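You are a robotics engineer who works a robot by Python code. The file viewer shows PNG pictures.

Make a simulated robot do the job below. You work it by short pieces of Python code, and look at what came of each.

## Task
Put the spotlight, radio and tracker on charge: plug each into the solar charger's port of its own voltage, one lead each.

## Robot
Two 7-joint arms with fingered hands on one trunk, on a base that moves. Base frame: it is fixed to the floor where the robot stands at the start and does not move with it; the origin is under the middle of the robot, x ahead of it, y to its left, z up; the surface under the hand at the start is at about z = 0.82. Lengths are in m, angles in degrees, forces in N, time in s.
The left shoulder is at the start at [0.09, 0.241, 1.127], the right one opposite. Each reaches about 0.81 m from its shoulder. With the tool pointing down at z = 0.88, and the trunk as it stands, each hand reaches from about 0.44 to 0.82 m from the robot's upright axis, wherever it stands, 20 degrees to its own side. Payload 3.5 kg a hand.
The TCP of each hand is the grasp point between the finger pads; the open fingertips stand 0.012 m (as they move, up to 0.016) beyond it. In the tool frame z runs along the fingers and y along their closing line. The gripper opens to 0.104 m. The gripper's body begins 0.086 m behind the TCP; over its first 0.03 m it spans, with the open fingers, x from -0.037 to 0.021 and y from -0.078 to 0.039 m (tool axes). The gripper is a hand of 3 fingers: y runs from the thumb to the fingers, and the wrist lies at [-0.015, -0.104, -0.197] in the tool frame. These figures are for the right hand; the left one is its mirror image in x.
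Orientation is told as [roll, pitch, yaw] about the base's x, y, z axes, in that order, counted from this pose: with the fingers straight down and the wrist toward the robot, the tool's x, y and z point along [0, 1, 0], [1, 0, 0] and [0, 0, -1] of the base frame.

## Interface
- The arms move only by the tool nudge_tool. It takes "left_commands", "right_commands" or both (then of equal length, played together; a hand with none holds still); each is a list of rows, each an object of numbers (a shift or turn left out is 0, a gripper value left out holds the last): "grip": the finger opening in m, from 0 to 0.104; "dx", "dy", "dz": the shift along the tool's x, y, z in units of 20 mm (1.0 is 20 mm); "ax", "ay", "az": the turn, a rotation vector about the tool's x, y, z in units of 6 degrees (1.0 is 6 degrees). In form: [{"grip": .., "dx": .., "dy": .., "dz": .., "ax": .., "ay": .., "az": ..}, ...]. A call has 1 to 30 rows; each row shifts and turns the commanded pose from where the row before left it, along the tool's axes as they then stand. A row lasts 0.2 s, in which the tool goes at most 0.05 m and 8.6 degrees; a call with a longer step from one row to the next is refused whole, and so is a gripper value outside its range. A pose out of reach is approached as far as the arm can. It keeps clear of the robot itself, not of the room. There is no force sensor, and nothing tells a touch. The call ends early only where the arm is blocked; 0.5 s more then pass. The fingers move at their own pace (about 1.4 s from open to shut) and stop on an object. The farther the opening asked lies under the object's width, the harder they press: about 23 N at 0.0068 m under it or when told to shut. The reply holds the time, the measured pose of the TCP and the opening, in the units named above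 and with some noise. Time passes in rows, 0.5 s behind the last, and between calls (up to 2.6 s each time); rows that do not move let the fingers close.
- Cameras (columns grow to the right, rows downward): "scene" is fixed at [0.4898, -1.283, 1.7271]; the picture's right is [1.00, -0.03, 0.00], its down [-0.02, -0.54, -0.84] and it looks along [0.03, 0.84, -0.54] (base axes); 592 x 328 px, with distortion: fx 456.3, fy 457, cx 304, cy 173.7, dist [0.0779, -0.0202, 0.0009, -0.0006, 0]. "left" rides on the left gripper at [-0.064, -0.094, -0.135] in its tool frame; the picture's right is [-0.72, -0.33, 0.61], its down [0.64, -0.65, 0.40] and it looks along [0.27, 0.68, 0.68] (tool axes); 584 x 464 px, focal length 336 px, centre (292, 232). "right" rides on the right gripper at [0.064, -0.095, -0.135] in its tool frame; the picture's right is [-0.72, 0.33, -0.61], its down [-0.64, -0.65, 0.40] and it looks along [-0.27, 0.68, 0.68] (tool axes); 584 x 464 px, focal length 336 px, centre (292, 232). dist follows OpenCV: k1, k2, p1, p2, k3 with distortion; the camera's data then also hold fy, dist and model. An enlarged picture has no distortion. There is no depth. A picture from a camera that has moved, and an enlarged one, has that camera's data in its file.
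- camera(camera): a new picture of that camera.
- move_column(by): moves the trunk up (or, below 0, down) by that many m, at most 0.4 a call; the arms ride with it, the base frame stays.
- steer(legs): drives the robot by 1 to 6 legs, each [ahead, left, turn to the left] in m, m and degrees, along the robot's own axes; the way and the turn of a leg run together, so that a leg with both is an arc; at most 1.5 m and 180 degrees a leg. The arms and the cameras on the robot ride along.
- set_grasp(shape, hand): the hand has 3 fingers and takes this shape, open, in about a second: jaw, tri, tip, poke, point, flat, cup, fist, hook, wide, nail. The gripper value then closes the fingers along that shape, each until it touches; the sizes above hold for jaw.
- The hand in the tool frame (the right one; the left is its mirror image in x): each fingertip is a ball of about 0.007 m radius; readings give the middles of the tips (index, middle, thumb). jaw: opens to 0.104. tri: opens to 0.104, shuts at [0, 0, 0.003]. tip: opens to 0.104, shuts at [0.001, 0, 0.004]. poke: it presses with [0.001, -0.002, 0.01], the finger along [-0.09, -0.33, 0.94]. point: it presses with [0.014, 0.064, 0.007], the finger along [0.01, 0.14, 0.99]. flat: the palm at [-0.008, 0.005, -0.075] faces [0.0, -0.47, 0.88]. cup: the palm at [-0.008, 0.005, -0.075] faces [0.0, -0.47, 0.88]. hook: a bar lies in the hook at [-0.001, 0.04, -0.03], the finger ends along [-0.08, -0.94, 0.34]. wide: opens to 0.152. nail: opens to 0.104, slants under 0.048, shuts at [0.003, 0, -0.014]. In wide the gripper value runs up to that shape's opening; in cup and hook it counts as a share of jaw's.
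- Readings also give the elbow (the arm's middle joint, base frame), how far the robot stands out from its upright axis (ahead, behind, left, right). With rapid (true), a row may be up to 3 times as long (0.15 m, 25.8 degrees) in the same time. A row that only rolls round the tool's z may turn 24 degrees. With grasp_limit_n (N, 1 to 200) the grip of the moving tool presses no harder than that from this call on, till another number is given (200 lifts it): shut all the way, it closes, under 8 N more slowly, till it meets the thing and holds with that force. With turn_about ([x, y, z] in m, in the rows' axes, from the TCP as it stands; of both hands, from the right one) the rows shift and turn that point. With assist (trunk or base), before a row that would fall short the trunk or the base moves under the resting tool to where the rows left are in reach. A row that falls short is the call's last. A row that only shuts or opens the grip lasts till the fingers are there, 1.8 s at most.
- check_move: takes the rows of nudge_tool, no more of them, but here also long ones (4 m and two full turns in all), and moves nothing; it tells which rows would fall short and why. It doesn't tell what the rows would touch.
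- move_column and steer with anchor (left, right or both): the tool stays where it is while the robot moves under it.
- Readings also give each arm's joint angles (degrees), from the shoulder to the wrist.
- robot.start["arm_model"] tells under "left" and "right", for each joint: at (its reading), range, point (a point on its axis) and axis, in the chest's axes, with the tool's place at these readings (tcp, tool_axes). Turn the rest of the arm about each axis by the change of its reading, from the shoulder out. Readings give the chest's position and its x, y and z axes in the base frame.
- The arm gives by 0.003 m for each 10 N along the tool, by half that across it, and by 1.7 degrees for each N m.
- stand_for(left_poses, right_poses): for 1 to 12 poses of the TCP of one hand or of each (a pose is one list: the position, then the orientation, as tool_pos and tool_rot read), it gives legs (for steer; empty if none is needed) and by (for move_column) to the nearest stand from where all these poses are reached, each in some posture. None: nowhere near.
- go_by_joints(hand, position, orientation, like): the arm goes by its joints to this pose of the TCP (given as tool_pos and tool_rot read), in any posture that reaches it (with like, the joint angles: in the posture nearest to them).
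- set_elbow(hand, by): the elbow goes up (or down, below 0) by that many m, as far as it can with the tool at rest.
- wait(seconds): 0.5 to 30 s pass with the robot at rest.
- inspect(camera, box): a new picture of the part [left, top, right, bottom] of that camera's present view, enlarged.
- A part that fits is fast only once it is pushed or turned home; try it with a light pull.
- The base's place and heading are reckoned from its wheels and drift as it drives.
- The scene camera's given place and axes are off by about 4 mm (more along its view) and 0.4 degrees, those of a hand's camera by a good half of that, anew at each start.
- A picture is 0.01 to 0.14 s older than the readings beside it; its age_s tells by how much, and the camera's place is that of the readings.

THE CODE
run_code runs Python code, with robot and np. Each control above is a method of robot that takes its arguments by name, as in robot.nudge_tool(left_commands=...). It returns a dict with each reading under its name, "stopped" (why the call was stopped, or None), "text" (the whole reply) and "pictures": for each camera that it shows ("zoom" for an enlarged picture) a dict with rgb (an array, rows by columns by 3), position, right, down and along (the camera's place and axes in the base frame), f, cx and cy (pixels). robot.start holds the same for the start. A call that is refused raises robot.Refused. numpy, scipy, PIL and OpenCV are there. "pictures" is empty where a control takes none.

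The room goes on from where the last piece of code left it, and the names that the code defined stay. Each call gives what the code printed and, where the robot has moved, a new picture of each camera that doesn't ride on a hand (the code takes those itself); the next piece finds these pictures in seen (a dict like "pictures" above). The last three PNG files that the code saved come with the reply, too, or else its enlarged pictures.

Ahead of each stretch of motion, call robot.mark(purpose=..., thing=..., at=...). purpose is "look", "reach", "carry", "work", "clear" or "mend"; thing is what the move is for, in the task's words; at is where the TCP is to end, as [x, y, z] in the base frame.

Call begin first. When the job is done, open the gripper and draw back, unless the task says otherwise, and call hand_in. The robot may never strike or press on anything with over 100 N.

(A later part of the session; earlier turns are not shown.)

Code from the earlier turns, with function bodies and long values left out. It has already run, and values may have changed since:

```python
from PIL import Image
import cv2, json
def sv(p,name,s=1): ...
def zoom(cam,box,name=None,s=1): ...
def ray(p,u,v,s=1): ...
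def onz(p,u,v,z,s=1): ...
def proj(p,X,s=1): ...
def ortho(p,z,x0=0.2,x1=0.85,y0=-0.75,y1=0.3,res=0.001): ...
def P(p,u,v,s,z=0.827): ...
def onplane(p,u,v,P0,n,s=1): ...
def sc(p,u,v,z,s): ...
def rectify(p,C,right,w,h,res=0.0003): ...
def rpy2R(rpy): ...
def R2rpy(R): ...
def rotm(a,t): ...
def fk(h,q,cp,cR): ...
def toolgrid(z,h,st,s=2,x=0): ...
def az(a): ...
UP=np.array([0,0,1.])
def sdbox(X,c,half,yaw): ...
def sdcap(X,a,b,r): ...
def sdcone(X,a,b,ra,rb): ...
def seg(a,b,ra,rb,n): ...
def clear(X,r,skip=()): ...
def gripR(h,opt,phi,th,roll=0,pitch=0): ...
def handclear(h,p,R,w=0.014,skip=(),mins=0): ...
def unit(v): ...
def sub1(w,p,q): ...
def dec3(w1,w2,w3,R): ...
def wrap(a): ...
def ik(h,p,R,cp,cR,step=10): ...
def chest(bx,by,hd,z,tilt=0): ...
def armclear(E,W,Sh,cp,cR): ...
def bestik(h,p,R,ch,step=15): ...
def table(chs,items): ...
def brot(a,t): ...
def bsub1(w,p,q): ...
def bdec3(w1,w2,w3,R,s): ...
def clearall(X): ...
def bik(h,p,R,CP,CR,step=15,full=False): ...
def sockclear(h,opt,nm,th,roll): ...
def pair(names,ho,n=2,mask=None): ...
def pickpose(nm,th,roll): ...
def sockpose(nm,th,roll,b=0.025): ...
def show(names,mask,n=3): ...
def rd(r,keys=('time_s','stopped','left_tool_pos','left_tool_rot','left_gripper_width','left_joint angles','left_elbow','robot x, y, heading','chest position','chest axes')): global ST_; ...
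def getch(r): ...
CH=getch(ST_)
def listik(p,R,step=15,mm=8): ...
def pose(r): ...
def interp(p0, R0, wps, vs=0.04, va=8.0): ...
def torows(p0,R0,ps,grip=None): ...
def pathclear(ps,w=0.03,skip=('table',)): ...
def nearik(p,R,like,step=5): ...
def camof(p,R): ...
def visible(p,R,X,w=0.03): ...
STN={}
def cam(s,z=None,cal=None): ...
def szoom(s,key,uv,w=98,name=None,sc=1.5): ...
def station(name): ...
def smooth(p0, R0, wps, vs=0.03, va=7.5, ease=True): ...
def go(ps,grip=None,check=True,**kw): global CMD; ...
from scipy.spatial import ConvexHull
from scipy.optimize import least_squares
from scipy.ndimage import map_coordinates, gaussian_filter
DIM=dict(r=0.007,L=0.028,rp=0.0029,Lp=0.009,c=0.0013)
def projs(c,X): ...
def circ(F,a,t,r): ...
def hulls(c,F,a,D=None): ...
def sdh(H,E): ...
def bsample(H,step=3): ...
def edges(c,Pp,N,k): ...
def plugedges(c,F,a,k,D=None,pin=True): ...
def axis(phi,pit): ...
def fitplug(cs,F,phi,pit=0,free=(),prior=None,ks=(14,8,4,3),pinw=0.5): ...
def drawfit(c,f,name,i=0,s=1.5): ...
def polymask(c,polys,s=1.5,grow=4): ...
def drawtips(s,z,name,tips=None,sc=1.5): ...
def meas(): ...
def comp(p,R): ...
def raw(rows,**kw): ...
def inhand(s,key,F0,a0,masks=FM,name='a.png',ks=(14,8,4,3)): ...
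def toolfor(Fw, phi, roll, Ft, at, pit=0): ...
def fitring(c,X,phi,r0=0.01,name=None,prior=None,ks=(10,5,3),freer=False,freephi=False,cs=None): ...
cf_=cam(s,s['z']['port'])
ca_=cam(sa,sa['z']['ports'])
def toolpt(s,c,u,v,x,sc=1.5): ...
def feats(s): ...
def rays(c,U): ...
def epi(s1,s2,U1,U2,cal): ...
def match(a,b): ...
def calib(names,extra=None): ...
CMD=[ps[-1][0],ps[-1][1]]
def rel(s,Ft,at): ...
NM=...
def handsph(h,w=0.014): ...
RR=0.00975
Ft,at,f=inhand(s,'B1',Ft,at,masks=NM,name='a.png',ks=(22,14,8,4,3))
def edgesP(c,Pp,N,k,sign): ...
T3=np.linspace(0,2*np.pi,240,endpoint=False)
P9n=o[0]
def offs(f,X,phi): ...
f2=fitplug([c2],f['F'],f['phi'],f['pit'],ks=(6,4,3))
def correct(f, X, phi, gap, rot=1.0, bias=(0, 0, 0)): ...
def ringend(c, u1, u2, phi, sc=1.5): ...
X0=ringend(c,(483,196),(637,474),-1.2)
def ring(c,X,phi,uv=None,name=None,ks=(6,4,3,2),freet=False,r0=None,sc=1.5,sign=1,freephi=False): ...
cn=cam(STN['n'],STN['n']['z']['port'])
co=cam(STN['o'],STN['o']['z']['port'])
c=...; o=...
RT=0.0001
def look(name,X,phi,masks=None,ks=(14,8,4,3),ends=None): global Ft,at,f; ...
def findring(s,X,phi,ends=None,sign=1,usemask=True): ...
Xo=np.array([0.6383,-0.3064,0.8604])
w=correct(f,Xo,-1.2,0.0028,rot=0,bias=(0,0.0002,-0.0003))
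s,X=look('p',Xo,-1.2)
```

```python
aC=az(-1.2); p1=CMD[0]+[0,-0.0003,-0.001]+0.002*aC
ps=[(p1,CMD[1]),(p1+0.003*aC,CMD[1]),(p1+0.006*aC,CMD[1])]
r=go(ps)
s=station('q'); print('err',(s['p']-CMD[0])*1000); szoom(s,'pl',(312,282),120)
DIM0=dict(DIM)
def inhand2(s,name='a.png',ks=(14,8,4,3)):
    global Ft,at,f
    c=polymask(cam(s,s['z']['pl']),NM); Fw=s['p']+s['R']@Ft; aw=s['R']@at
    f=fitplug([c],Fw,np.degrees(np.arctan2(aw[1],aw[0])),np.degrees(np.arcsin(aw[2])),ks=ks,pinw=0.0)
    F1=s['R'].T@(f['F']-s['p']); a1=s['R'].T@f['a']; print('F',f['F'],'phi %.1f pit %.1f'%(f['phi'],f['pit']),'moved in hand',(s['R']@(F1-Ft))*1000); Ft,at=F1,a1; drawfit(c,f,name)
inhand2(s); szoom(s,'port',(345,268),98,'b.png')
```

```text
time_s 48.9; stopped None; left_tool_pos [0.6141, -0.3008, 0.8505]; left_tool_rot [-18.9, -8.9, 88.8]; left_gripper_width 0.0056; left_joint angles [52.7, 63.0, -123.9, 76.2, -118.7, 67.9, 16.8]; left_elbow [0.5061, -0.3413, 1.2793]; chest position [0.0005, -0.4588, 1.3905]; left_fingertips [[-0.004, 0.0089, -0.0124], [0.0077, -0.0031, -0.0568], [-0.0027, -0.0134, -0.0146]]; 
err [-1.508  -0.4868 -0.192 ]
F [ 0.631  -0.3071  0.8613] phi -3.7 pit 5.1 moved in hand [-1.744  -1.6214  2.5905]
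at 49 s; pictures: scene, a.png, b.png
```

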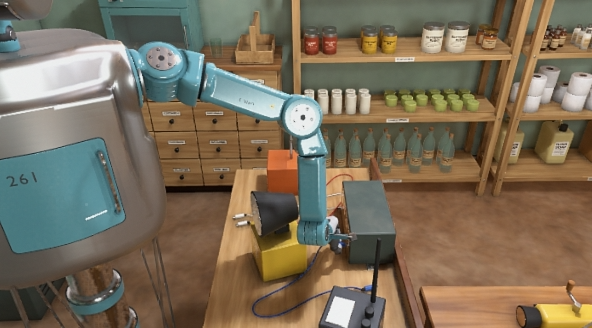

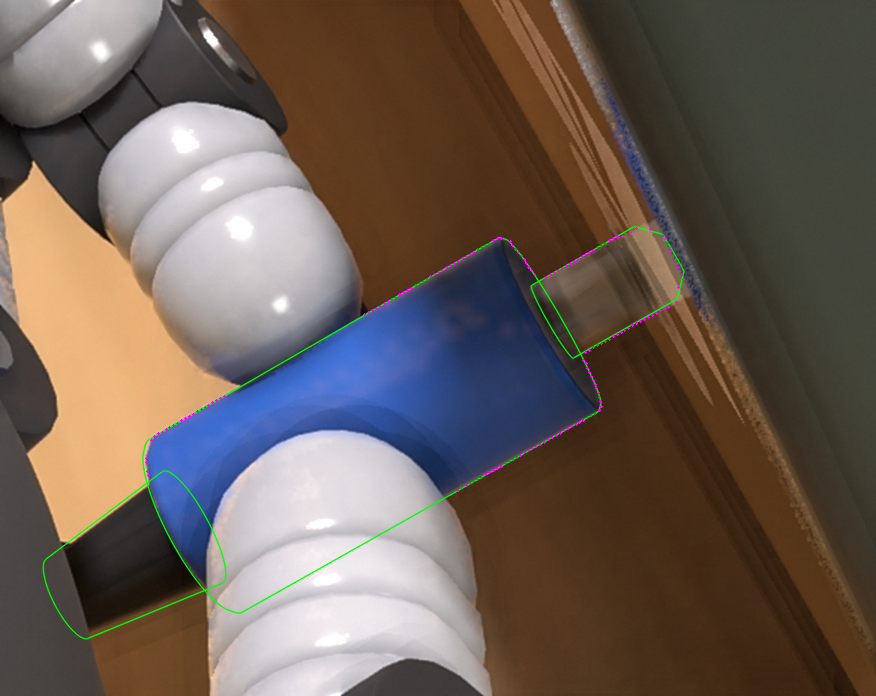

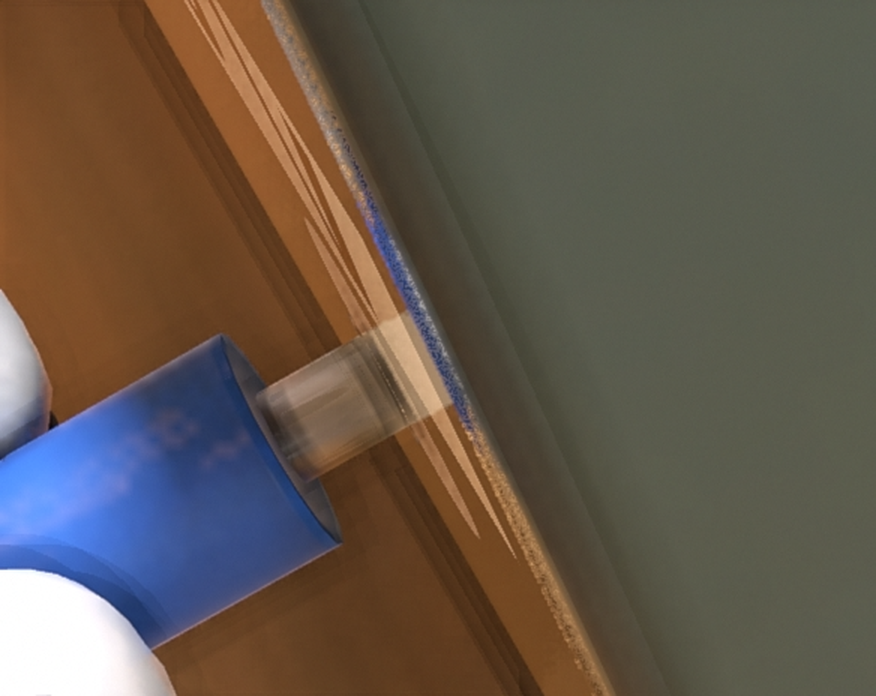

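```python
p1=CMD[0]+[0,-0.001,0.002]
ps=[(p1,CMD[1]),(p1+0.002*aC,CMD[1]),(p1+0.005*aC,CMD[1]),(p1+0.008*aC,CMD[1])]
r=go(ps,grip=0.0,grasp_limit_n=20)
s=station('r'); print('err',(s['p']-CMD[0])*1000); szoom(s,'pl',(312,282),120)
inhand2(s); szoom(s,'port',(335,272),98,'b.png'); zs=zoom('scene',[322,232,357,259],'c.png',2)
```

```text
time_s 50.0; stopped None; left_tool_pos [0.6201, -0.3016, 0.8524]; left_tool_rot [-18.6, -9.1, 88.7]; left_gripper_width 0.0038; left_joint angles [52.9, 63.0, -123.6, 75.1, -118.2, 67.7, 15.4]; left_elbow [0.5055, -0.34, 1.2768]; chest position [0.001, -0.4585, 1.3906]; left_fingertips [[-0.0031, 0.0101, -0.0115], [0.0079, -0.0027, -0.0577], [-0.0008, -0.0138, -0.0145]]; 
err [-6.3656 -0.4929  0.7496]
F [ 0.6358 -0.3082  0.8641] phi -2.5 pit 2.5 moved in hand [ 1.6695  0.107  -0.1005]
at 50 s; pictures: scene, a.png, b.png, c.png
```

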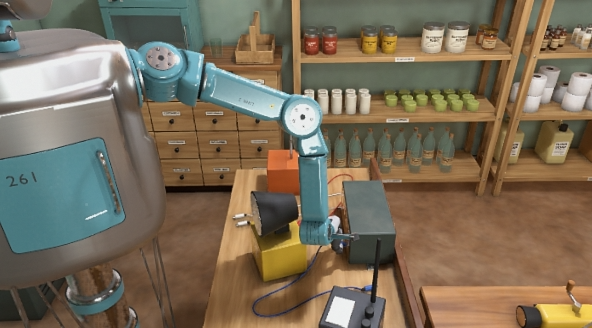

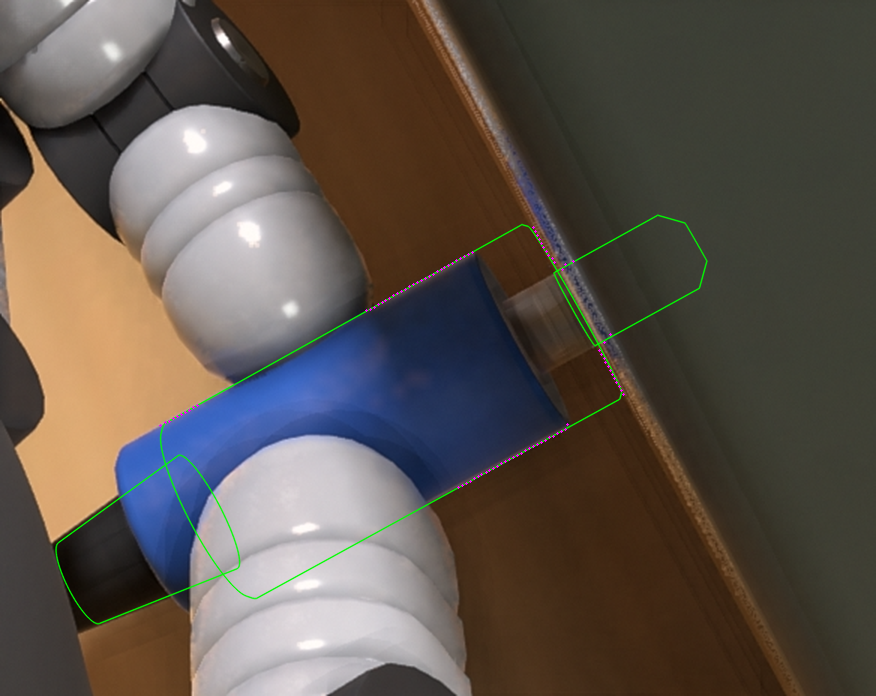

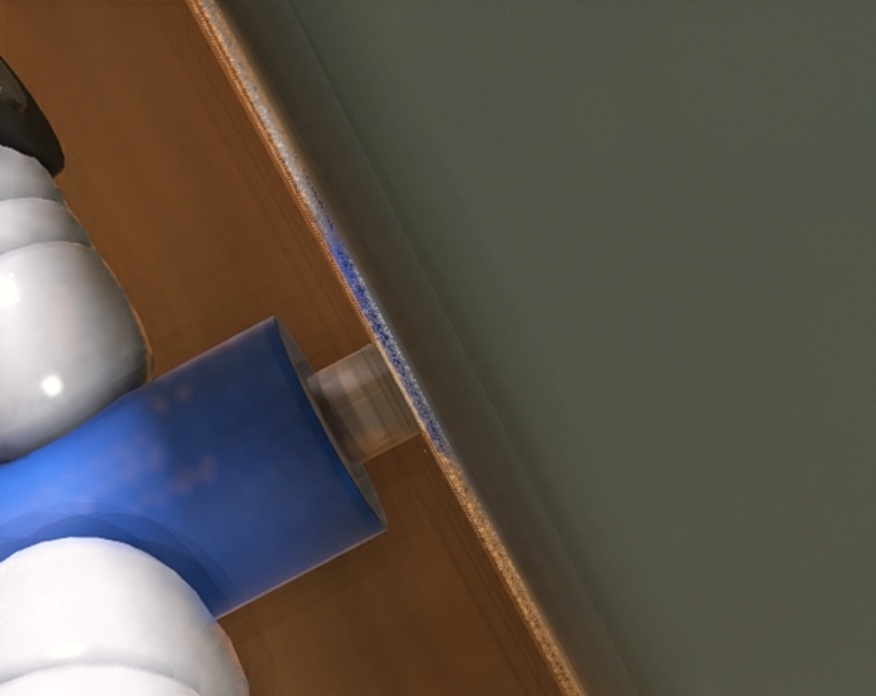

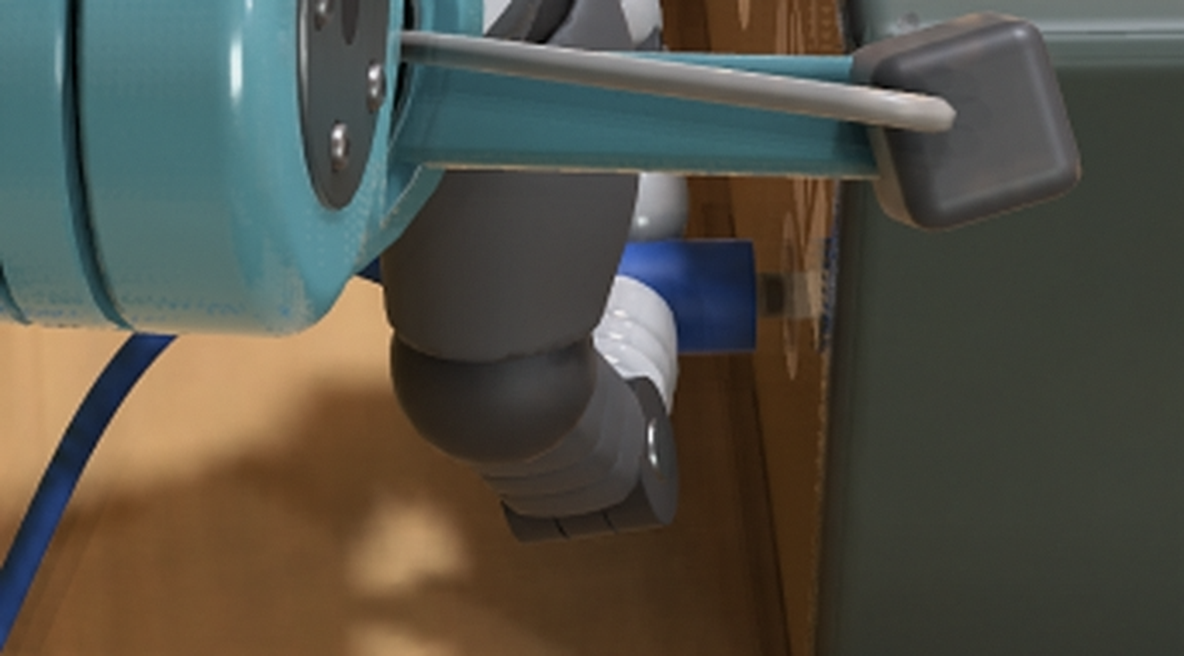

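```python
s=STN['r']; z=s['z']['port']; im=z['rgb'][170:400,140:330].astype(float); im=np.clip((im/110)**0.8*255,0,255).astype(np.uint8); Image.fromarray(im).resize((760,920),Image.BICUBIC).save('b.png')
Ft=Ft-0.0045*at
inhand2(s,ks=(8,6,4,3)); print(f['sd'])
print('reading-CMD',(s['pr']-CMD[0])*1000,'fk',(fk('left',s['q'],*s['ch'])[0]-CMD[0])*1000, R2rpy(s['R'])-R2rpy(CMD[1])); rel(s,Ft,at)
s2=station('r2'); print((s2['p']-CMD[0])*1000)
```

```text
F [ 0.6316 -0.3078  0.8637] phi 0.4 pit -0.4 moved in hand [ 0.222   0.1996 -0.1959]
[0.1883 0.1985 0.2094 1.7899 1.816 ]
reading-CMD [-4.4726 -0.291  -0.4436] fk [-3.8013 -0.7164  0.3406] [ 0.0759 -0.1062 -0.1949]
['back 13.9 side 14.5 up 0.8', 'back 17.7 side -9.3 up 2.9']
[-5.8445 -0.3386  0.7952]
at 50 s; pictures: b.png, a.png
```

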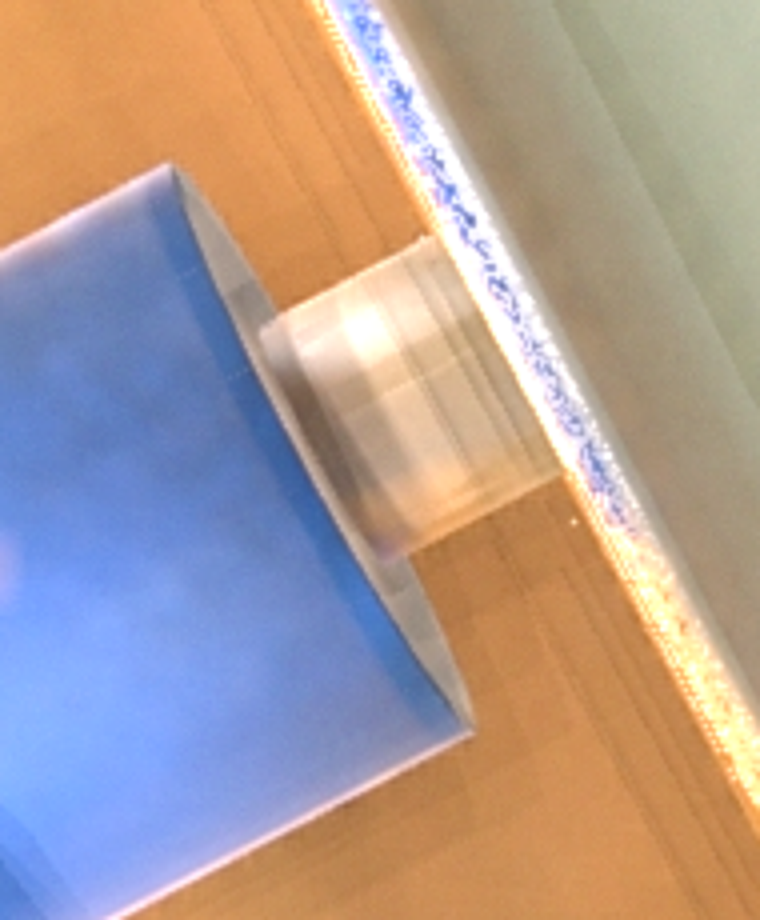

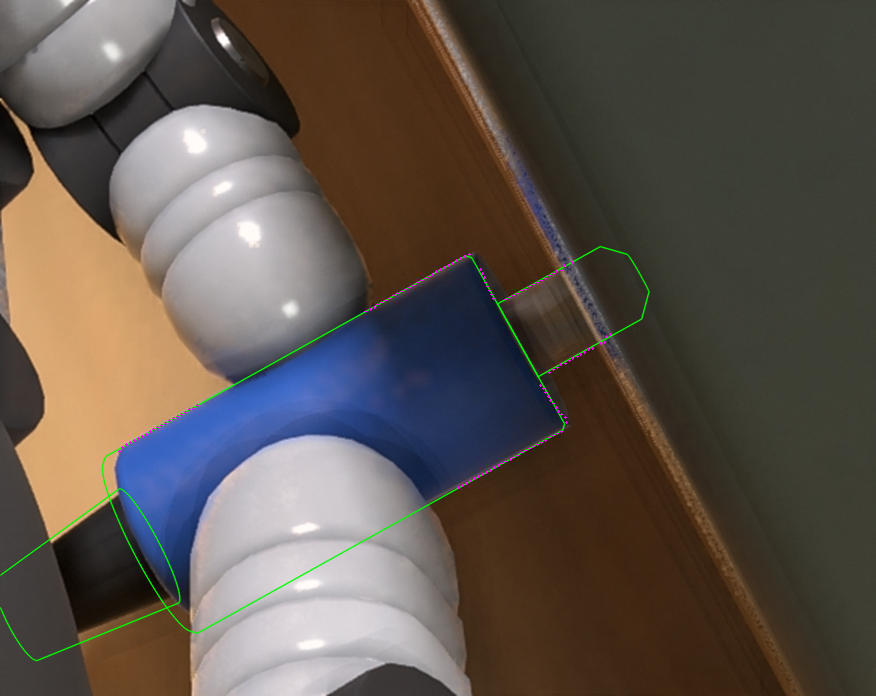

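```python
s=STN['r']; v=unit(s['c']-f['F']); print(v)
p1=CMD[0]-0.0035*aC+0.0015*v
r=go([(p1,CMD[1])])
s=station('s'); print('err',(s['p']-CMD[0])*1000,'reading',(s['pr']-CMD[0])*1000,'fk',(fk('left',s['q'],*s['ch'])[0]-CMD[0])*1000)
def enh(z,name,box=(100,120,400,420),k=3,top=120):
    im=z['rgb'][box[1]:box[3],box[0]:box[2]].astype(float); im=np.clip((im/top)**0.8*255,0,255).astype(np.uint8); Image.fromarray(im).resize((im.shape[1]*k,im.shape[0]*k),Image.BICUBIC).save(name)
z=szoom(s,'port',(335,272),98); enh(z,'b.png'); enh(STN['r']['z']['port'],'a.png')
```

```text
[ 0.0092 -0.6755  0.7373]
time_s 50.9; stopped None; left_tool_pos [0.6197, -0.3028, 0.853]; left_tool_rot [-18.8, -9.0, 88.6]; left_gripper_width 0.0038; left_joint angles [53.1, 63.3, -123.6, 75.9, -118.5, 68.2, 15.8]; left_elbow [0.5067, -0.3408, 1.2786]; chest position [0.0008, -0.4586, 1.3888]; left_fingertips [[-0.0044, 0.0074, -0.0127], [0.0079, -0.0027, -0.0577], [-0.0008, -0.0138, -0.0145]]; 
err [-1.685  -0.4107  0.0374] reading [-1.3872 -0.5511 -0.9496] fk [-2.7249  0.1067 -1.5059]
at 51 s; pictures: scene, b.png, a.png
```

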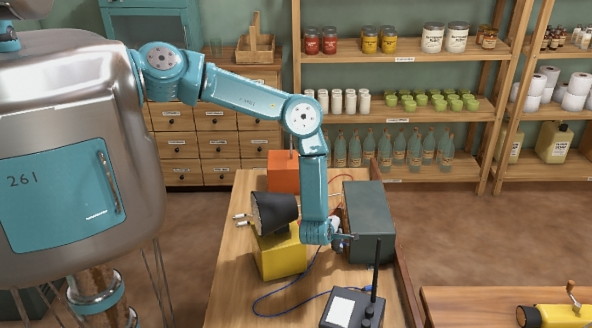

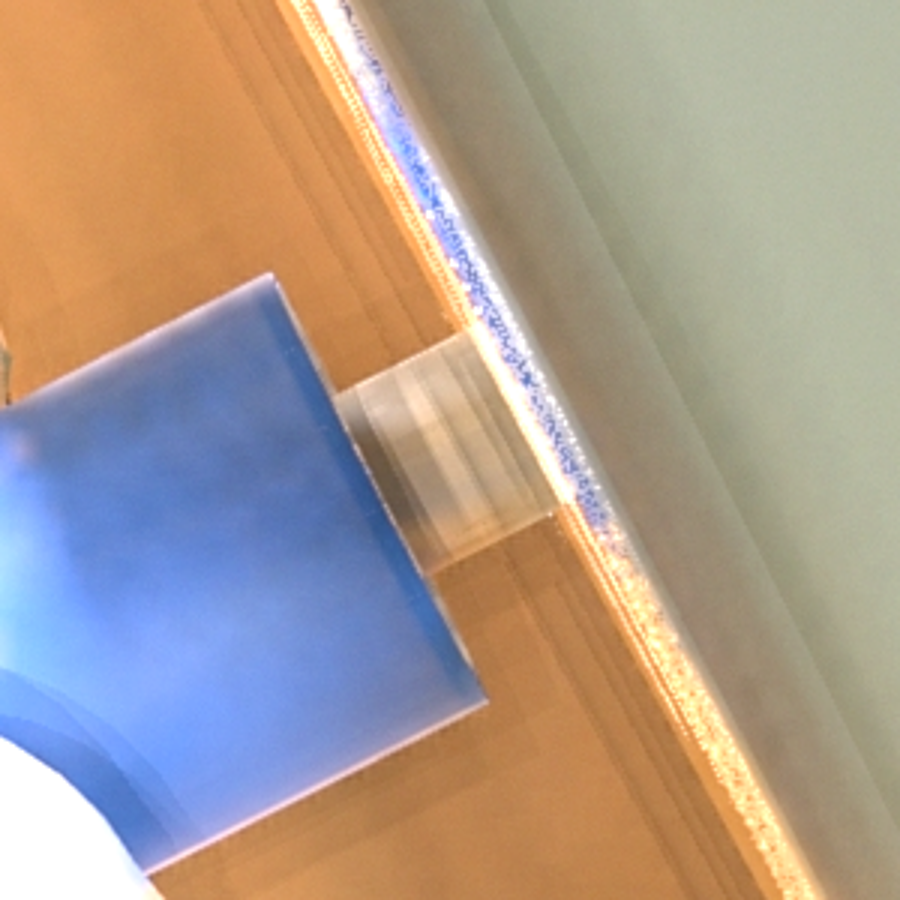

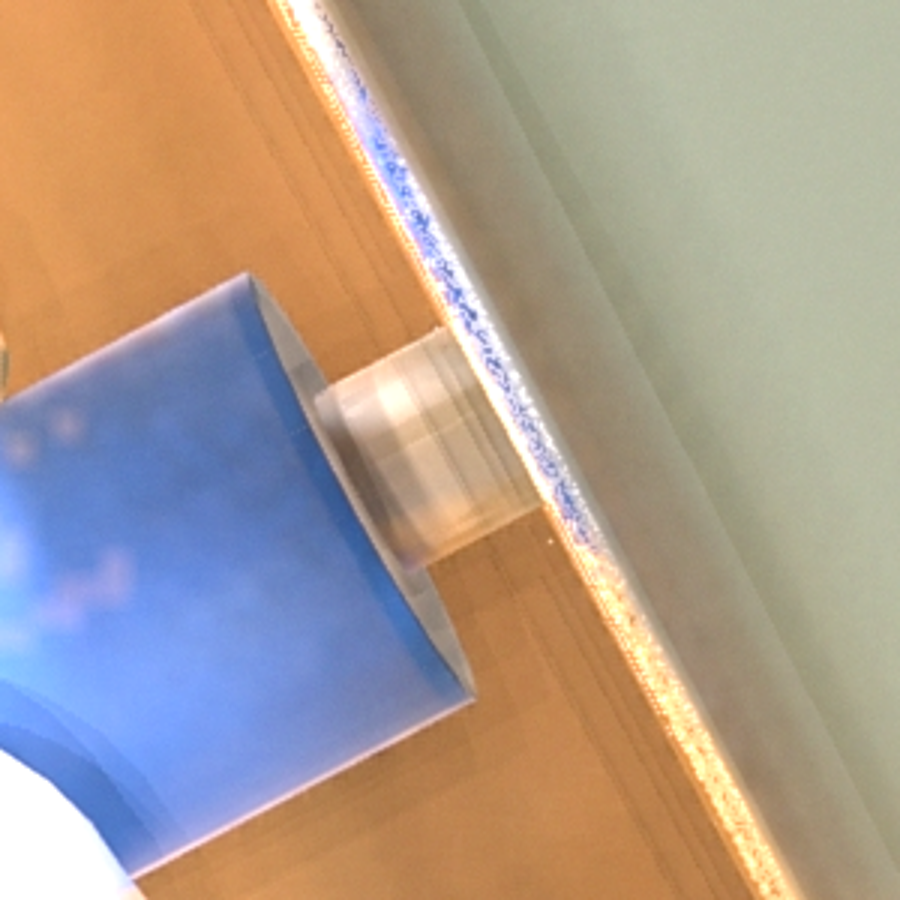

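```python
p1=CMD[0].copy()
ps=[(p1+d*aC,CMD[1]) for d in (0.0027,0.0054,0.008)]
r=go(ps)
def errs(s): print('err',(s['p']-CMD[0])*1000,'reading',(s['pr']-CMD[0])*1000,'fk',(fk('left',s['q'],*s['ch'])[0]-CMD[0])*1000)
s=station('t'); errs(s)
z=szoom(s,'port',(335,272),98); enh(z,'b.png'); szoom(s,'pl',(312,282),120,'a.png'); zs=zoom('scene',[322,232,357,259],'c.png',2)
```

```text
time_s 51.8; stopped None; left_tool_pos [0.6239, -0.3036, 0.854]; left_tool_rot [-18.4, -9.1, 88.7]; left_gripper_width 0.0037; left_joint angles [53.0, 63.0, -123.4, 74.2, -117.6, 67.7, 13.9]; left_elbow [0.5027, -0.343, 1.2773]; chest position [-0.0007, -0.459, 1.3893]; left_fingertips [[-0.0038, 0.0083, -0.0132], [0.0079, -0.0027, -0.0577], [-0.002, -0.0136, -0.0146]]; 
err [-5.3445 -0.2748  0.1542] reading [-5.1854 -1.1836  0.0504] fk [-6.2832  0.1172 -1.0742]
at 52 s; pictures: scene, b.png, a.png, c.png
```

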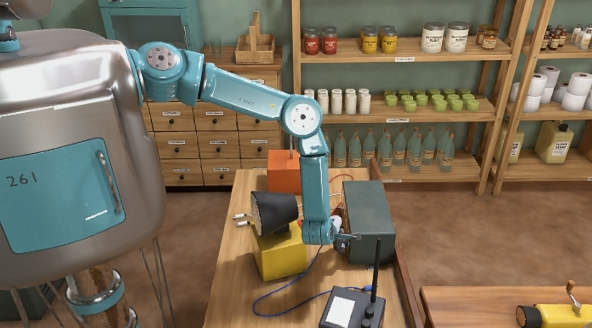

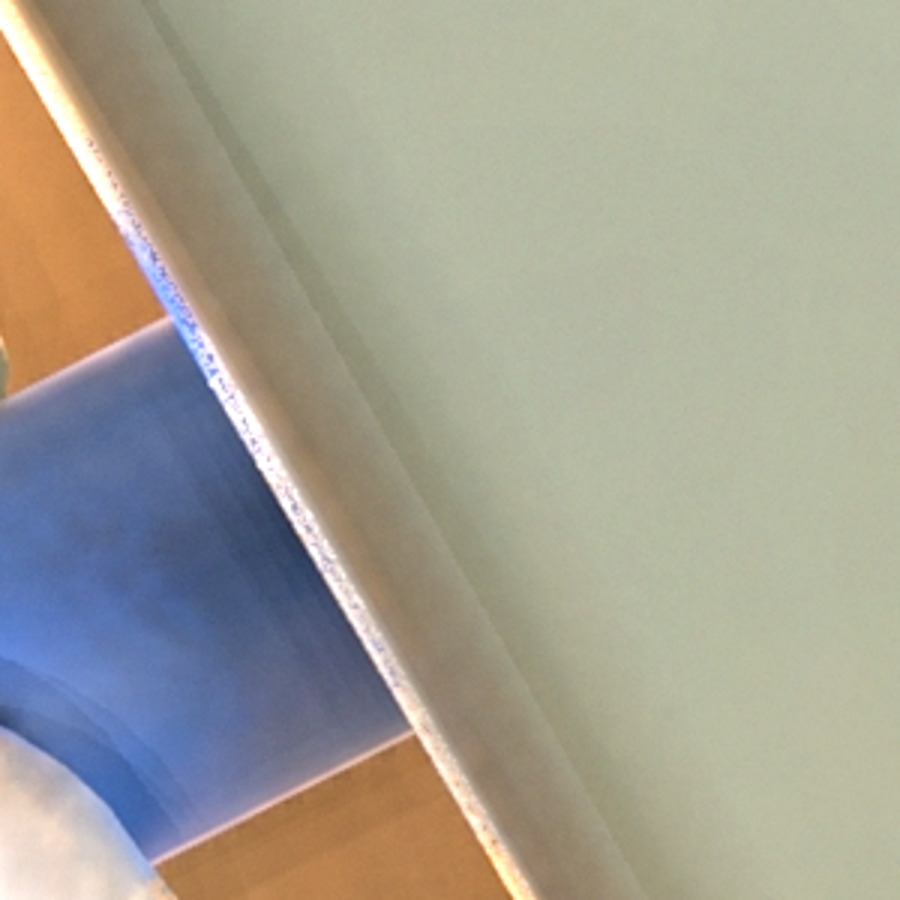

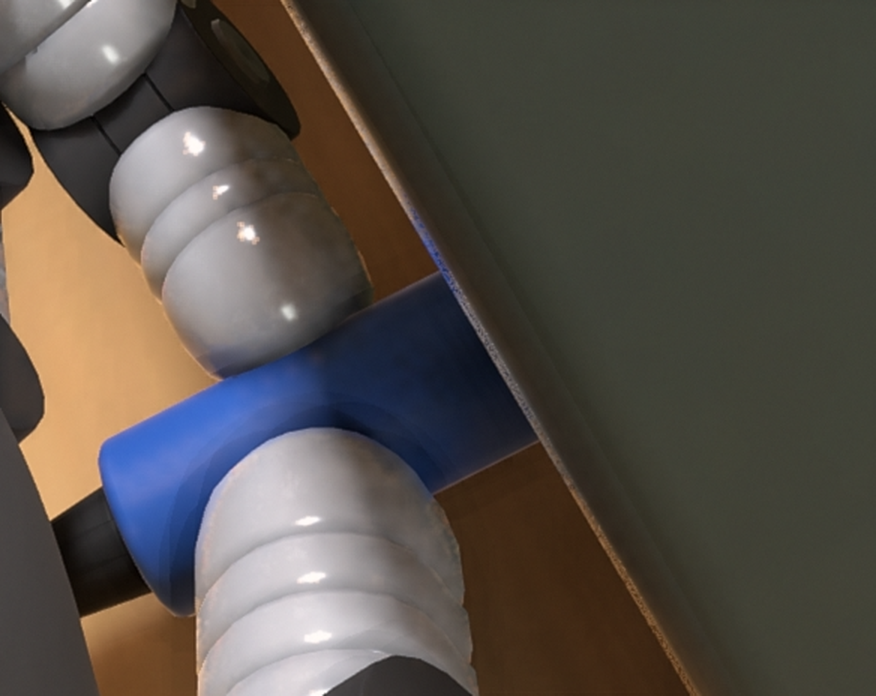

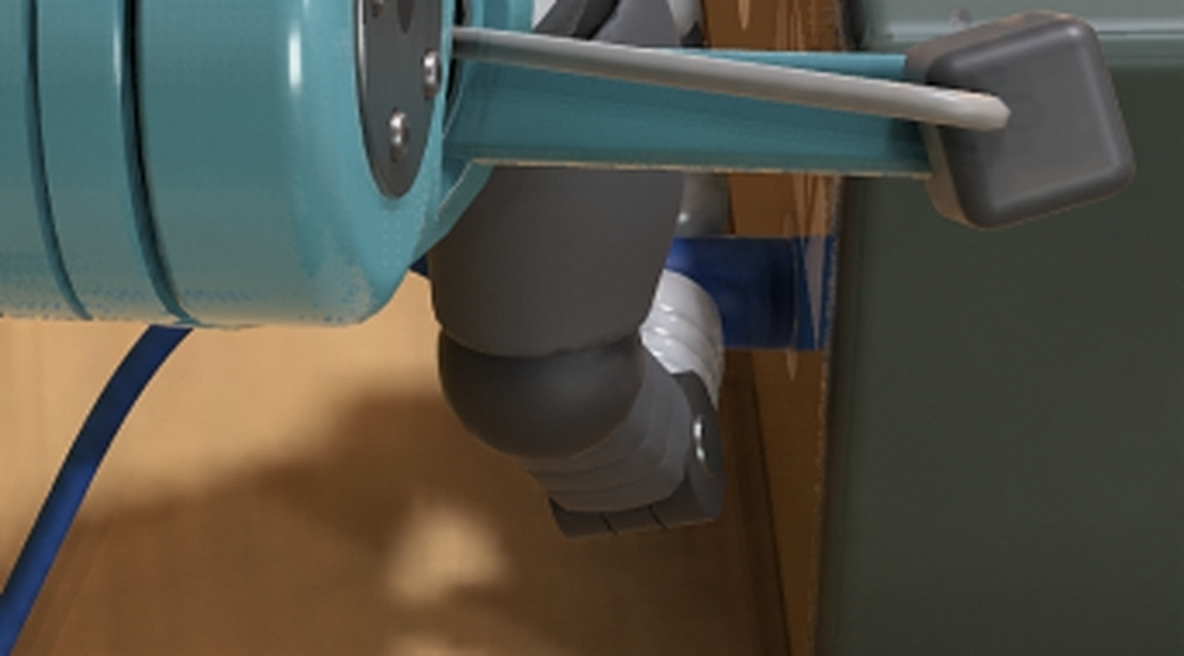

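```python
robot.mark(purpose='work',thing='light pull on the blue plug in the 9 V port',at=(CMD[0]-0.0075*aC).tolist())
p1=CMD[0].copy()
ps=[(p1-d*aC,CMD[1]) for d in (0.0045,0.0045,0.0045,0.006,0.0075)]
r=go(ps,grip=0.0,grasp_limit_n=3)
s=station('u'); errs(s)
szoom(s,'pl',(312,282),120,'a.png'); zs=zoom('scene',[322,232,357,259],'c.png',2)
```

```text
time_s 53.3; stopped None; left_tool_pos [0.6214, -0.3016, 0.8538]; left_tool_rot [-18.7, -9.0, 88.7]; left_gripper_width 0.0042; left_joint angles [53.1, 63.4, -123.3, 75.4, -118.4, 68.2, 15.2]; left_elbow [0.5054, -0.3444, 1.2787]; chest position [0.0014, -0.4588, 1.389]; left_fingertips [[-0.0038, 0.0083, -0.0132], [0.0083, -0.0021, -0.0552], [-0.0047, -0.0145, -0.0147]]; 
err [-0.2071  0.7926  1.1785] reading [-0.1871  0.6594 -0.1496] fk [ 0.597  -0.1073 -0.3131]
at 53 s; pictures: scene, a.png, c.png
```

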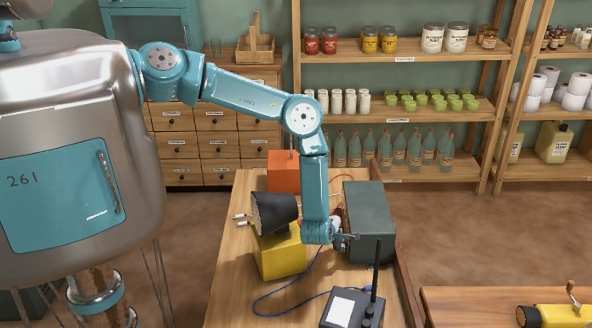

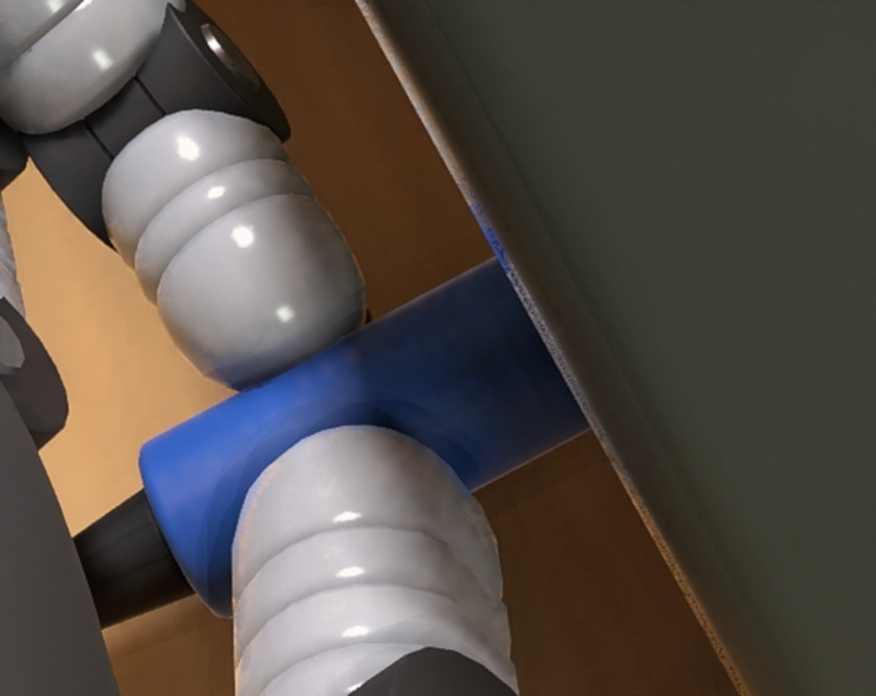

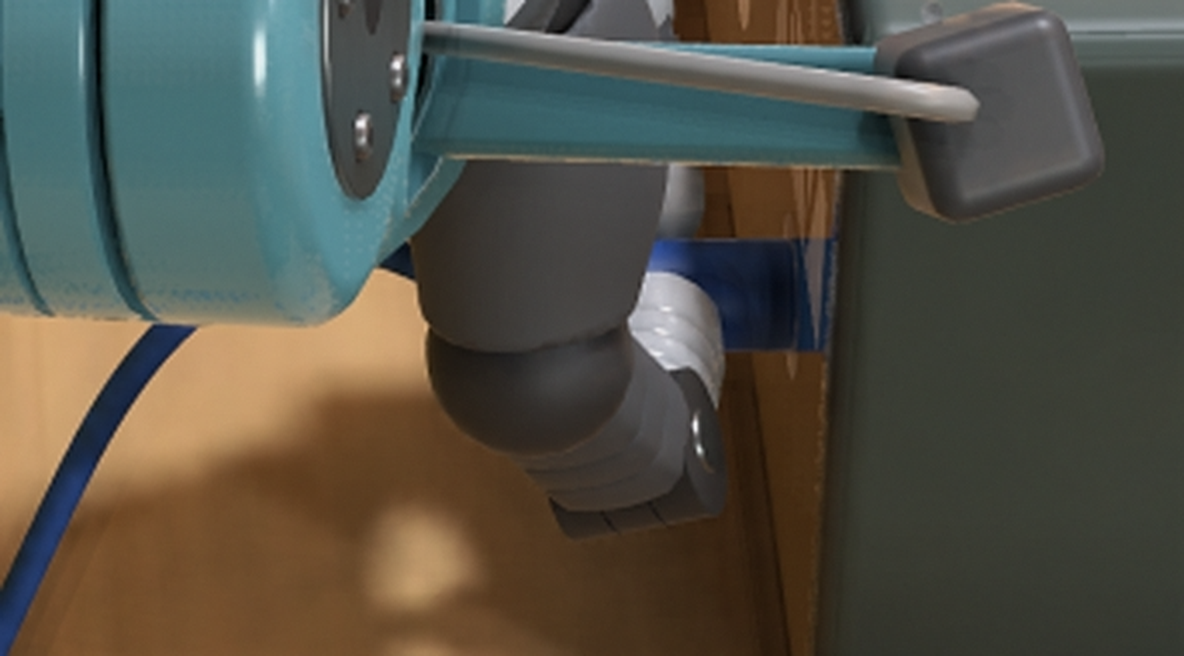

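```python
def handsph(h,w=0.014):
    t=w/2+0.007
    s=seg([0.003,-t,-0.0145],[0.003,-t-0.023,-0.021],0.007,0.0095,3)+seg([0.003,-t-0.023,-0.021],[0,-t-0.016,-0.058],0.009,0.011,3)+seg([0,-t-0.012,-0.07],[0,-0.028,-0.09],0.013,0.014,2)
    s+=seg([0.003,t,-0.014],[0.005,t+0.018,-0.02],0.007,0.008,3)+seg([0.007,t+0.032,-0.04],[0.011,0.03,-0.085],0.009,0.011,5)
    s+=seg([-0.009,-0.003,-0.045],[-0.015,0.033,-0.042],0.007,0.009,4)+seg([-0.015,0.033,-0.042],[-0.017,0.03,-0.09],0.009,0.011,4)
    for x in (-0.017,0.002): s+=seg([x,0.02,-0.095],[x,-0.04,-0.125],0.018,0.022,4)
    s+=[[-0.015,-0.06,-0.14,0.034],[-0.015,-0.08,-0.165,0.028],[-0.015,-0.104,-0.197,0.037],[0.067,-0.103,-0.143,0.018],[0.035,-0.085,-0.145,0.01],[0.05,-0.105,-0.165,0.012]]
    s=np.array(s)
    if h=='left': s[:,0]*=-1
    return s
def hc(p,R,w=0.028): c=handclear('left',p,R,w,('table',)); return (round(c[0],3),c[1],c[2])
NT=np.array([-0.0025,-0.002,-0.0144])
def pickat(F,phi,th,roll,back=0.019,z=0.8278):
    R=gripR('left','B',phi,th,roll); b=np.array(F)-back*az(phi); b[2]=z; return b-R@NT,R
FB2=np.array([0.6955,-0.4343,0.8265])
for th in (18,20,22):
    print(th,[(ro,hc(*pickat(FB2,15,th,ro))) for ro in (-8,-5,-2,0)])
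pk=pickat(FB2,15,20,-5)
hov=(pk[0]+[-0.008,0.003,0.035],pk[1])
w1=(CMD[0]+[-0.006,-0.004,0.03],CMD[1]); Rm=gripR('left','B',4,20,0)
w2=(np.array([0.615,-0.385,0.885]),Rm)
w3=(np.array([0.65,-0.417,0.872]),gripR('left','B',12,20,-5))
ps=smooth(*CMD,[w1,w2,w3,hov],vs=0.02); print([hc(*q) for q in ps])
a=nearik(*pk,np.array(ST_['left_joint angles'])); print(a)
```

```text
18 [(-8, (0.011, 'radio ant', 34)), (-5, (0.002, 'radio ant', 34)), (-2, (-0.006, 'radio ant', 34)), (0, (-0.01, 'radio ant', 34))]
20 [(-8, (0.012, 'radio', 32)), (-5, (0.005, 'radio ant', 34)), (-2, (-0.002, 'radio ant', 34)), (0, (-0.006, 'radio ant', 34))]
22 [(-8, (0.009, 'radio', 32)), (-5, (0.004, 'radio', 32)), (-2, (-0.001, 'radio', 32)), (0, (-0.005, 'radio', 32))]
[(0.015, 'charger', 10), (0.017, 'charger', 10), (0.018, 'charger', 0), (0.019, 'charger', 8), (0.02, 'charger', 10), (0.022, 'charger', 10), (0.014, 'charger', 11), (0.017, 'charger', 11), (0.026, 'charger', 11), (0.013, 'radio ant', 34)]
None
at 53 s; pictures: none, as the robot has not moved
```

```python
def pickat(F,phi,th,roll,back=0.019,z=0.8278,dphi=0):
    R=gripR('left','B',phi+dphi,th,roll); b=np.array(F)-back*az(phi); b[2]=z; return b-R@NT,R
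for dphi in (0,-5,-8,-12):
    for th in (18,20):
        print(dphi,th,[(ro,hc(*pickat(FB2,15,th,ro,dphi=dphi))) for ro in (-6,-4,-2,0)])
pk=pickat(FB2,15,19,-5,dphi=-8); W=pk[0]+pk[1]@[0.015,-0.104,-0.197]; Sh=CH[0]+CH[1]@[0.02,0.2405,0]; print(np.linalg.norm(W-Sh),W,Sh)
hov=(pk[0]+[-0.008,0.003,0.035],pk[1])
w3=(np.array([0.648,-0.417,0.872]),gripR('left','B',6,20,-5))
ps=smooth(*CMD,[w1,w2,w3,hov],vs=0.02); print([hc(*q) for q in ps])
c=robot.check_move(left_commands=torows(*CMD,ps+interp(*hov,[pk],0.012))); print(c['text'])
```

```text
0 18 [(-6, (0.005, 'radio ant', 34)), (-4, (-0.001, 'radio ant', 34)), (-2, (-0.006, 'radio ant', 34)), (0, (-0.01, 'radio ant', 34))]
0 20 [(-6, (0.008, 'radio ant', 34)), (-4, (0.003, 'radio ant', 34)), (-2, (-0.002, 'radio ant', 34)), (0, (-0.006, 'radio ant', 34))]
-5 18 [(-6, (0.014, 'radio', 32)), (-4, (0.009, 'radio ant', 34)), (-2, (0.005, 'radio ant', 34)), (0, (0.0, 'radio ant', 34))]
-5 20 [(-6, (0.011, 'radio', 32)), (-4, (0.007, 'radio', 32)), (-2, (0.003, 'radio', 32)), (0, (-0.001, 'radio', 32))]
-8 18 [(-6, (0.015, 'radio', 32)), (-4, (0.011, 'radio', 32)), (-2, (0.007, 'radio', 32)), (0, (0.003, 'radio', 32))]
-8 20 [(-6, (0.012, 'radio', 32)), (-4, (0.008, 'radio', 32)), (-2, (0.004, 'radio', 32)), (0, (0.0, 'radio', 32))]
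-12 18 [(-6, (0.017, 'radio', 32)), (-4, (0.013, 'radio', 32)), (-2, (0.009, 'radio', 32)), (0, (0.004, 'radio', 32))]
-12 20 [(-6, (0.014, 'radio', 32)), (-4, (0.01, 'radio', 32)), (-2, (0.006, 'radio', 32)), (0, (0.002, 'radio', 32))]
0.5734065965381516 [ 0.6123 -0.5349  1.003 ] [ 0.2242 -0.3638  1.3889]
[(0.015, 'charger', 10), (0.017, 'charger', 10), (0.018, 'charger', 0), (0.019, 'charger', 8), (0.02, 'charger', 10), (0.021, 'charger', 10), (0.012, 'charger', 11), (0.016, 'charger', 11), (0.025, 'charger', 11), (0.027, 'radio ant', 34)]
every row is in reach
left fingertips at the last pose, as now bent (base frame): [[0.677, -0.429, 0.826], [0.654, -0.44, 0.863], [0.68, -0.451, 0.829]]
at 53 s; pictures: scene
```

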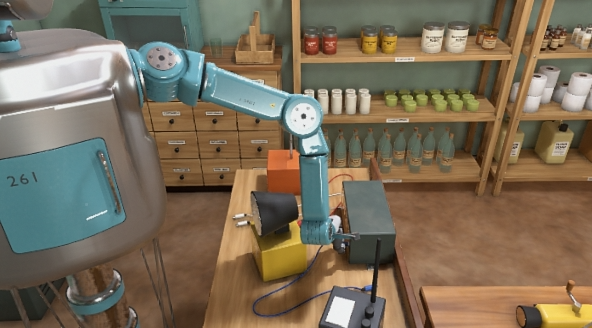

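```python
robot.mark(purpose='clear',thing='blue plug in the 9 V port',at=w1[0].tolist())
r=raw([dict(grip=0.027)],grasp_limit_n=10)
robot.mark(purpose='reach',thing='blue lead, second plug',at=pk[0].tolist())
w2=(np.array([0.612,-0.39,0.885]),gripR('left','B',3,19,1))
ps=smooth(*CMD,[w1,w2,w3,hov],vs=0.022); print([hc(*q) for q in ps])
r=go(ps)
s=station('v'); errs(s); sv(s['full'],'c.png',1.5)
z=szoom(s,'pl',proj(cam(s),FB2-0.012*az(15)),120,'a.png')
zs=zoom('scene',[322,232,402,312],'b.png',2)
```

```text
time_s 54.6; stopped None; left_tool_pos [0.6209, -0.3018, 0.8542]; left_tool_rot [-18.7, -9.0, 88.7]; left_gripper_width 0.0273; left_joint angles [53.1, 63.4, -123.3, 75.6, -118.4, 68.2, 15.3]; left_elbow [0.5054, -0.3444, 1.2787]; chest position [0.0011, -0.4588, 1.389]; left_fingertips [[-0.0018, 0.0211, -0.0136], [0.0094, -0.0045, -0.0484], [-0.0022, -0.0224, -0.0152]]; 
[(0.015, 'charger', 10), (0.017, 'charger', 10), (0.019, 'charger', 10), (0.021, 'charger', 10), (0.022, 'charger', 10), (0.025, 'charger', 11), (0.013, 'charger', 11), (0.015, 'charger', 11), (0.024, 'charger', 11), (0.027, 'radio ant', 34)]
time_s 57.1; stopped None; left_tool_pos [0.6714, -0.4371, 0.8484]; left_tool_rot [-19.0, 5.1, 97.0]; left_gripper_width 0.0276; left_joint angles [54.9, 52.0, -111.4, 52.5, -104.9, 65.4, 3.4]; left_elbow [0.4933, -0.399, 1.256]; chest position [0.001, -0.4588, 1.389]; left_fingertips [[-0.0018, 0.0211, -0.0136], [0.0094, -0.0045, -0.0484], [-0.0022, -0.0224, -0.0152]]; 
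err [-1.6063 -2.2088  0.6205] reading [ 0.0351 -1.895   0.1488] fk [-0.0039 -1.1175 -0.6807]
at 57 s; pictures: scene, c.png, a.png, b.png
```

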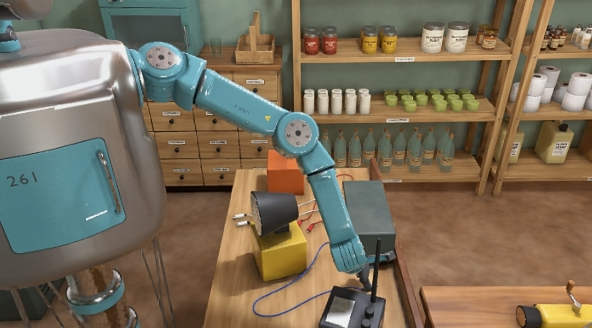

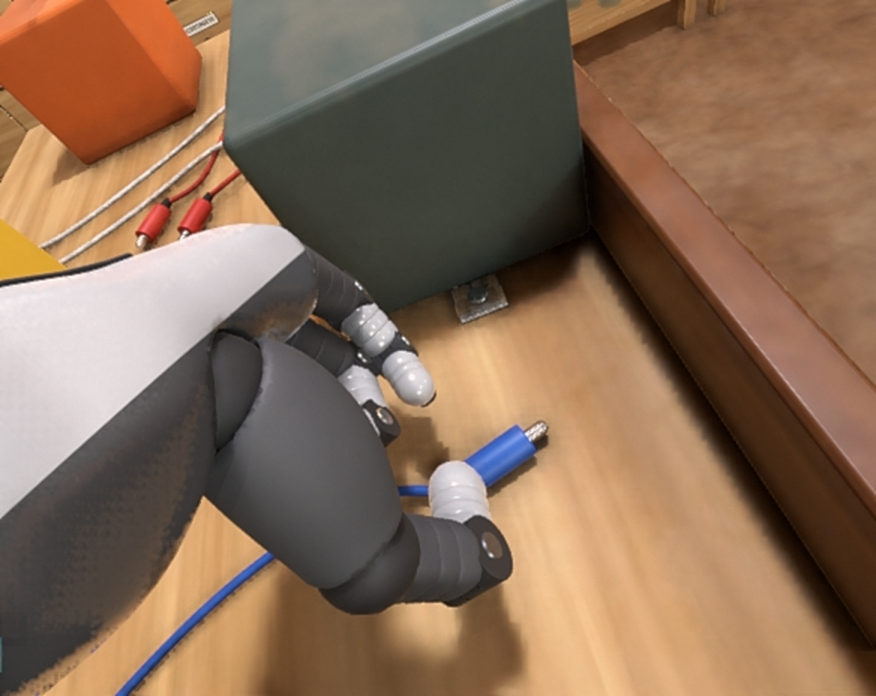

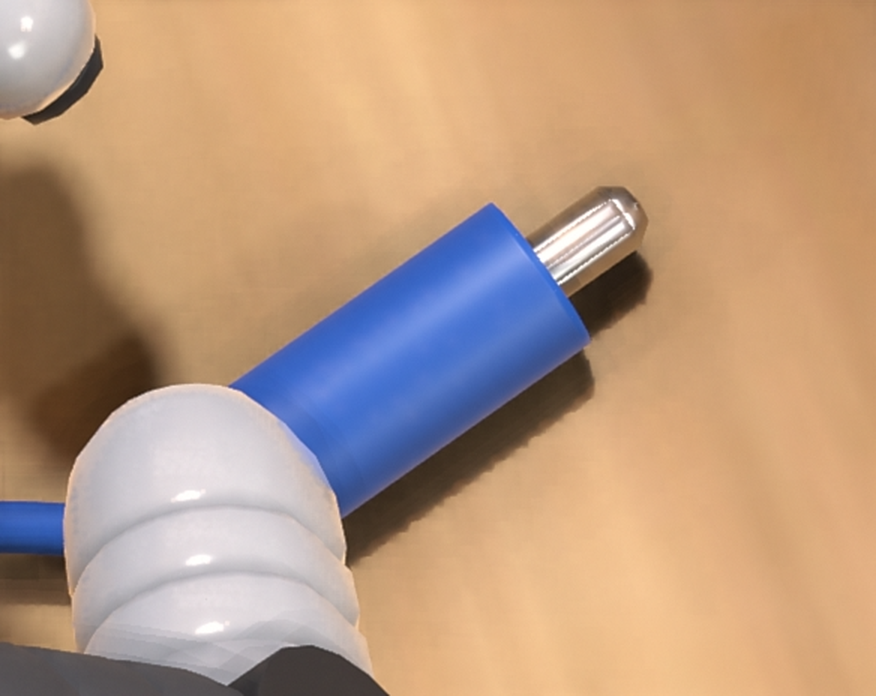

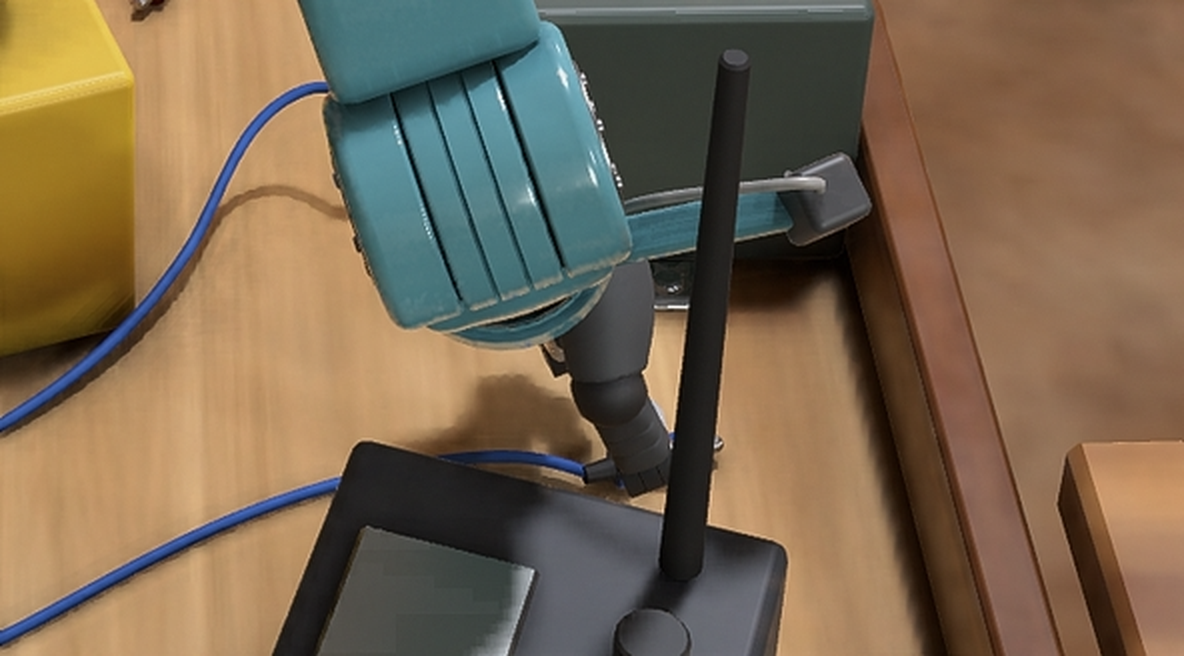

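```python
s=STN['v']; c=polymask(cam(s,s['z']['pl']),[[(60,500),(100,410),(200,378),(260,395),(345,490),(380,695),(0,695),(0,500)]])
f=fitplug([c],onz(c,540,275,0.8265,1.5),15,prior=lambda F,ph,pi:[pi*3]); print(f['F'],f['phi'],f['pit'],f['sd']); drawfit(c,f,'a.png')
o,d=c['position'],unit(f['F']-c['position']); Fz=o+d*(0.8270-o[2])/d[2]; print(Fz)
pk=pickat(Fz,f['phi'],19,-5,dphi=-8,z=0.8288); print(pk[0],hc(*pk))
e=0.5*((s['p']-CMD[0])+np.array([0,-0.0003,0.0005])); print(e)
p=pk[0]-e
ps=interp(*CMD,[(p+[-0.001,0,0.012],pk[1],0.015),(p,pk[1],0.007)])
r=go(ps)
s=station('w'); errs(s); print((s['p']-pk[0])*1000)
z=szoom(s,'pl',(305,290),140,'b.png'); zs=zoom('scene',[332,262,392,312],'c.png',2)
```

```text
[ 0.6933 -0.4345  0.8269] 14.709284636945027 0.09229053896594469 [0.0192 0.0649 0.1412 0.0957 0.1947]
[ 0.6933 -0.4346  0.827 ]
[ 0.6772 -0.4384  0.8143] (0.011, 'radio', 32)
[-0.0008 -0.0013  0.0006]
time_s 58.4; stopped None; left_tool_pos [0.6785, -0.4376, 0.8142]; left_tool_rot [-19.1, 4.9, 96.5]; left_gripper_width 0.0281; left_joint angles [48.1, 42.3, -108.9, 33.1, -100.0, 61.0, -5.9]; left_elbow [0.4644, -0.4226, 1.2156]; chest position [0.0009, -0.4585, 1.3884]; left_fingertips [[-0.0017, 0.0204, -0.0147], [0.0094, -0.0045, -0.0484], [-0.0022, -0.0224, -0.0152]]; 
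err [-0.6423  1.39    1.2971] reading [ 0.5032 -0.4803  0.509 ] fk [-0.0508  0.1067 -0.7729]
[0.1608 2.6444 0.7369]
at 58 s; pictures: scene, a.png, b.png, c.png
```

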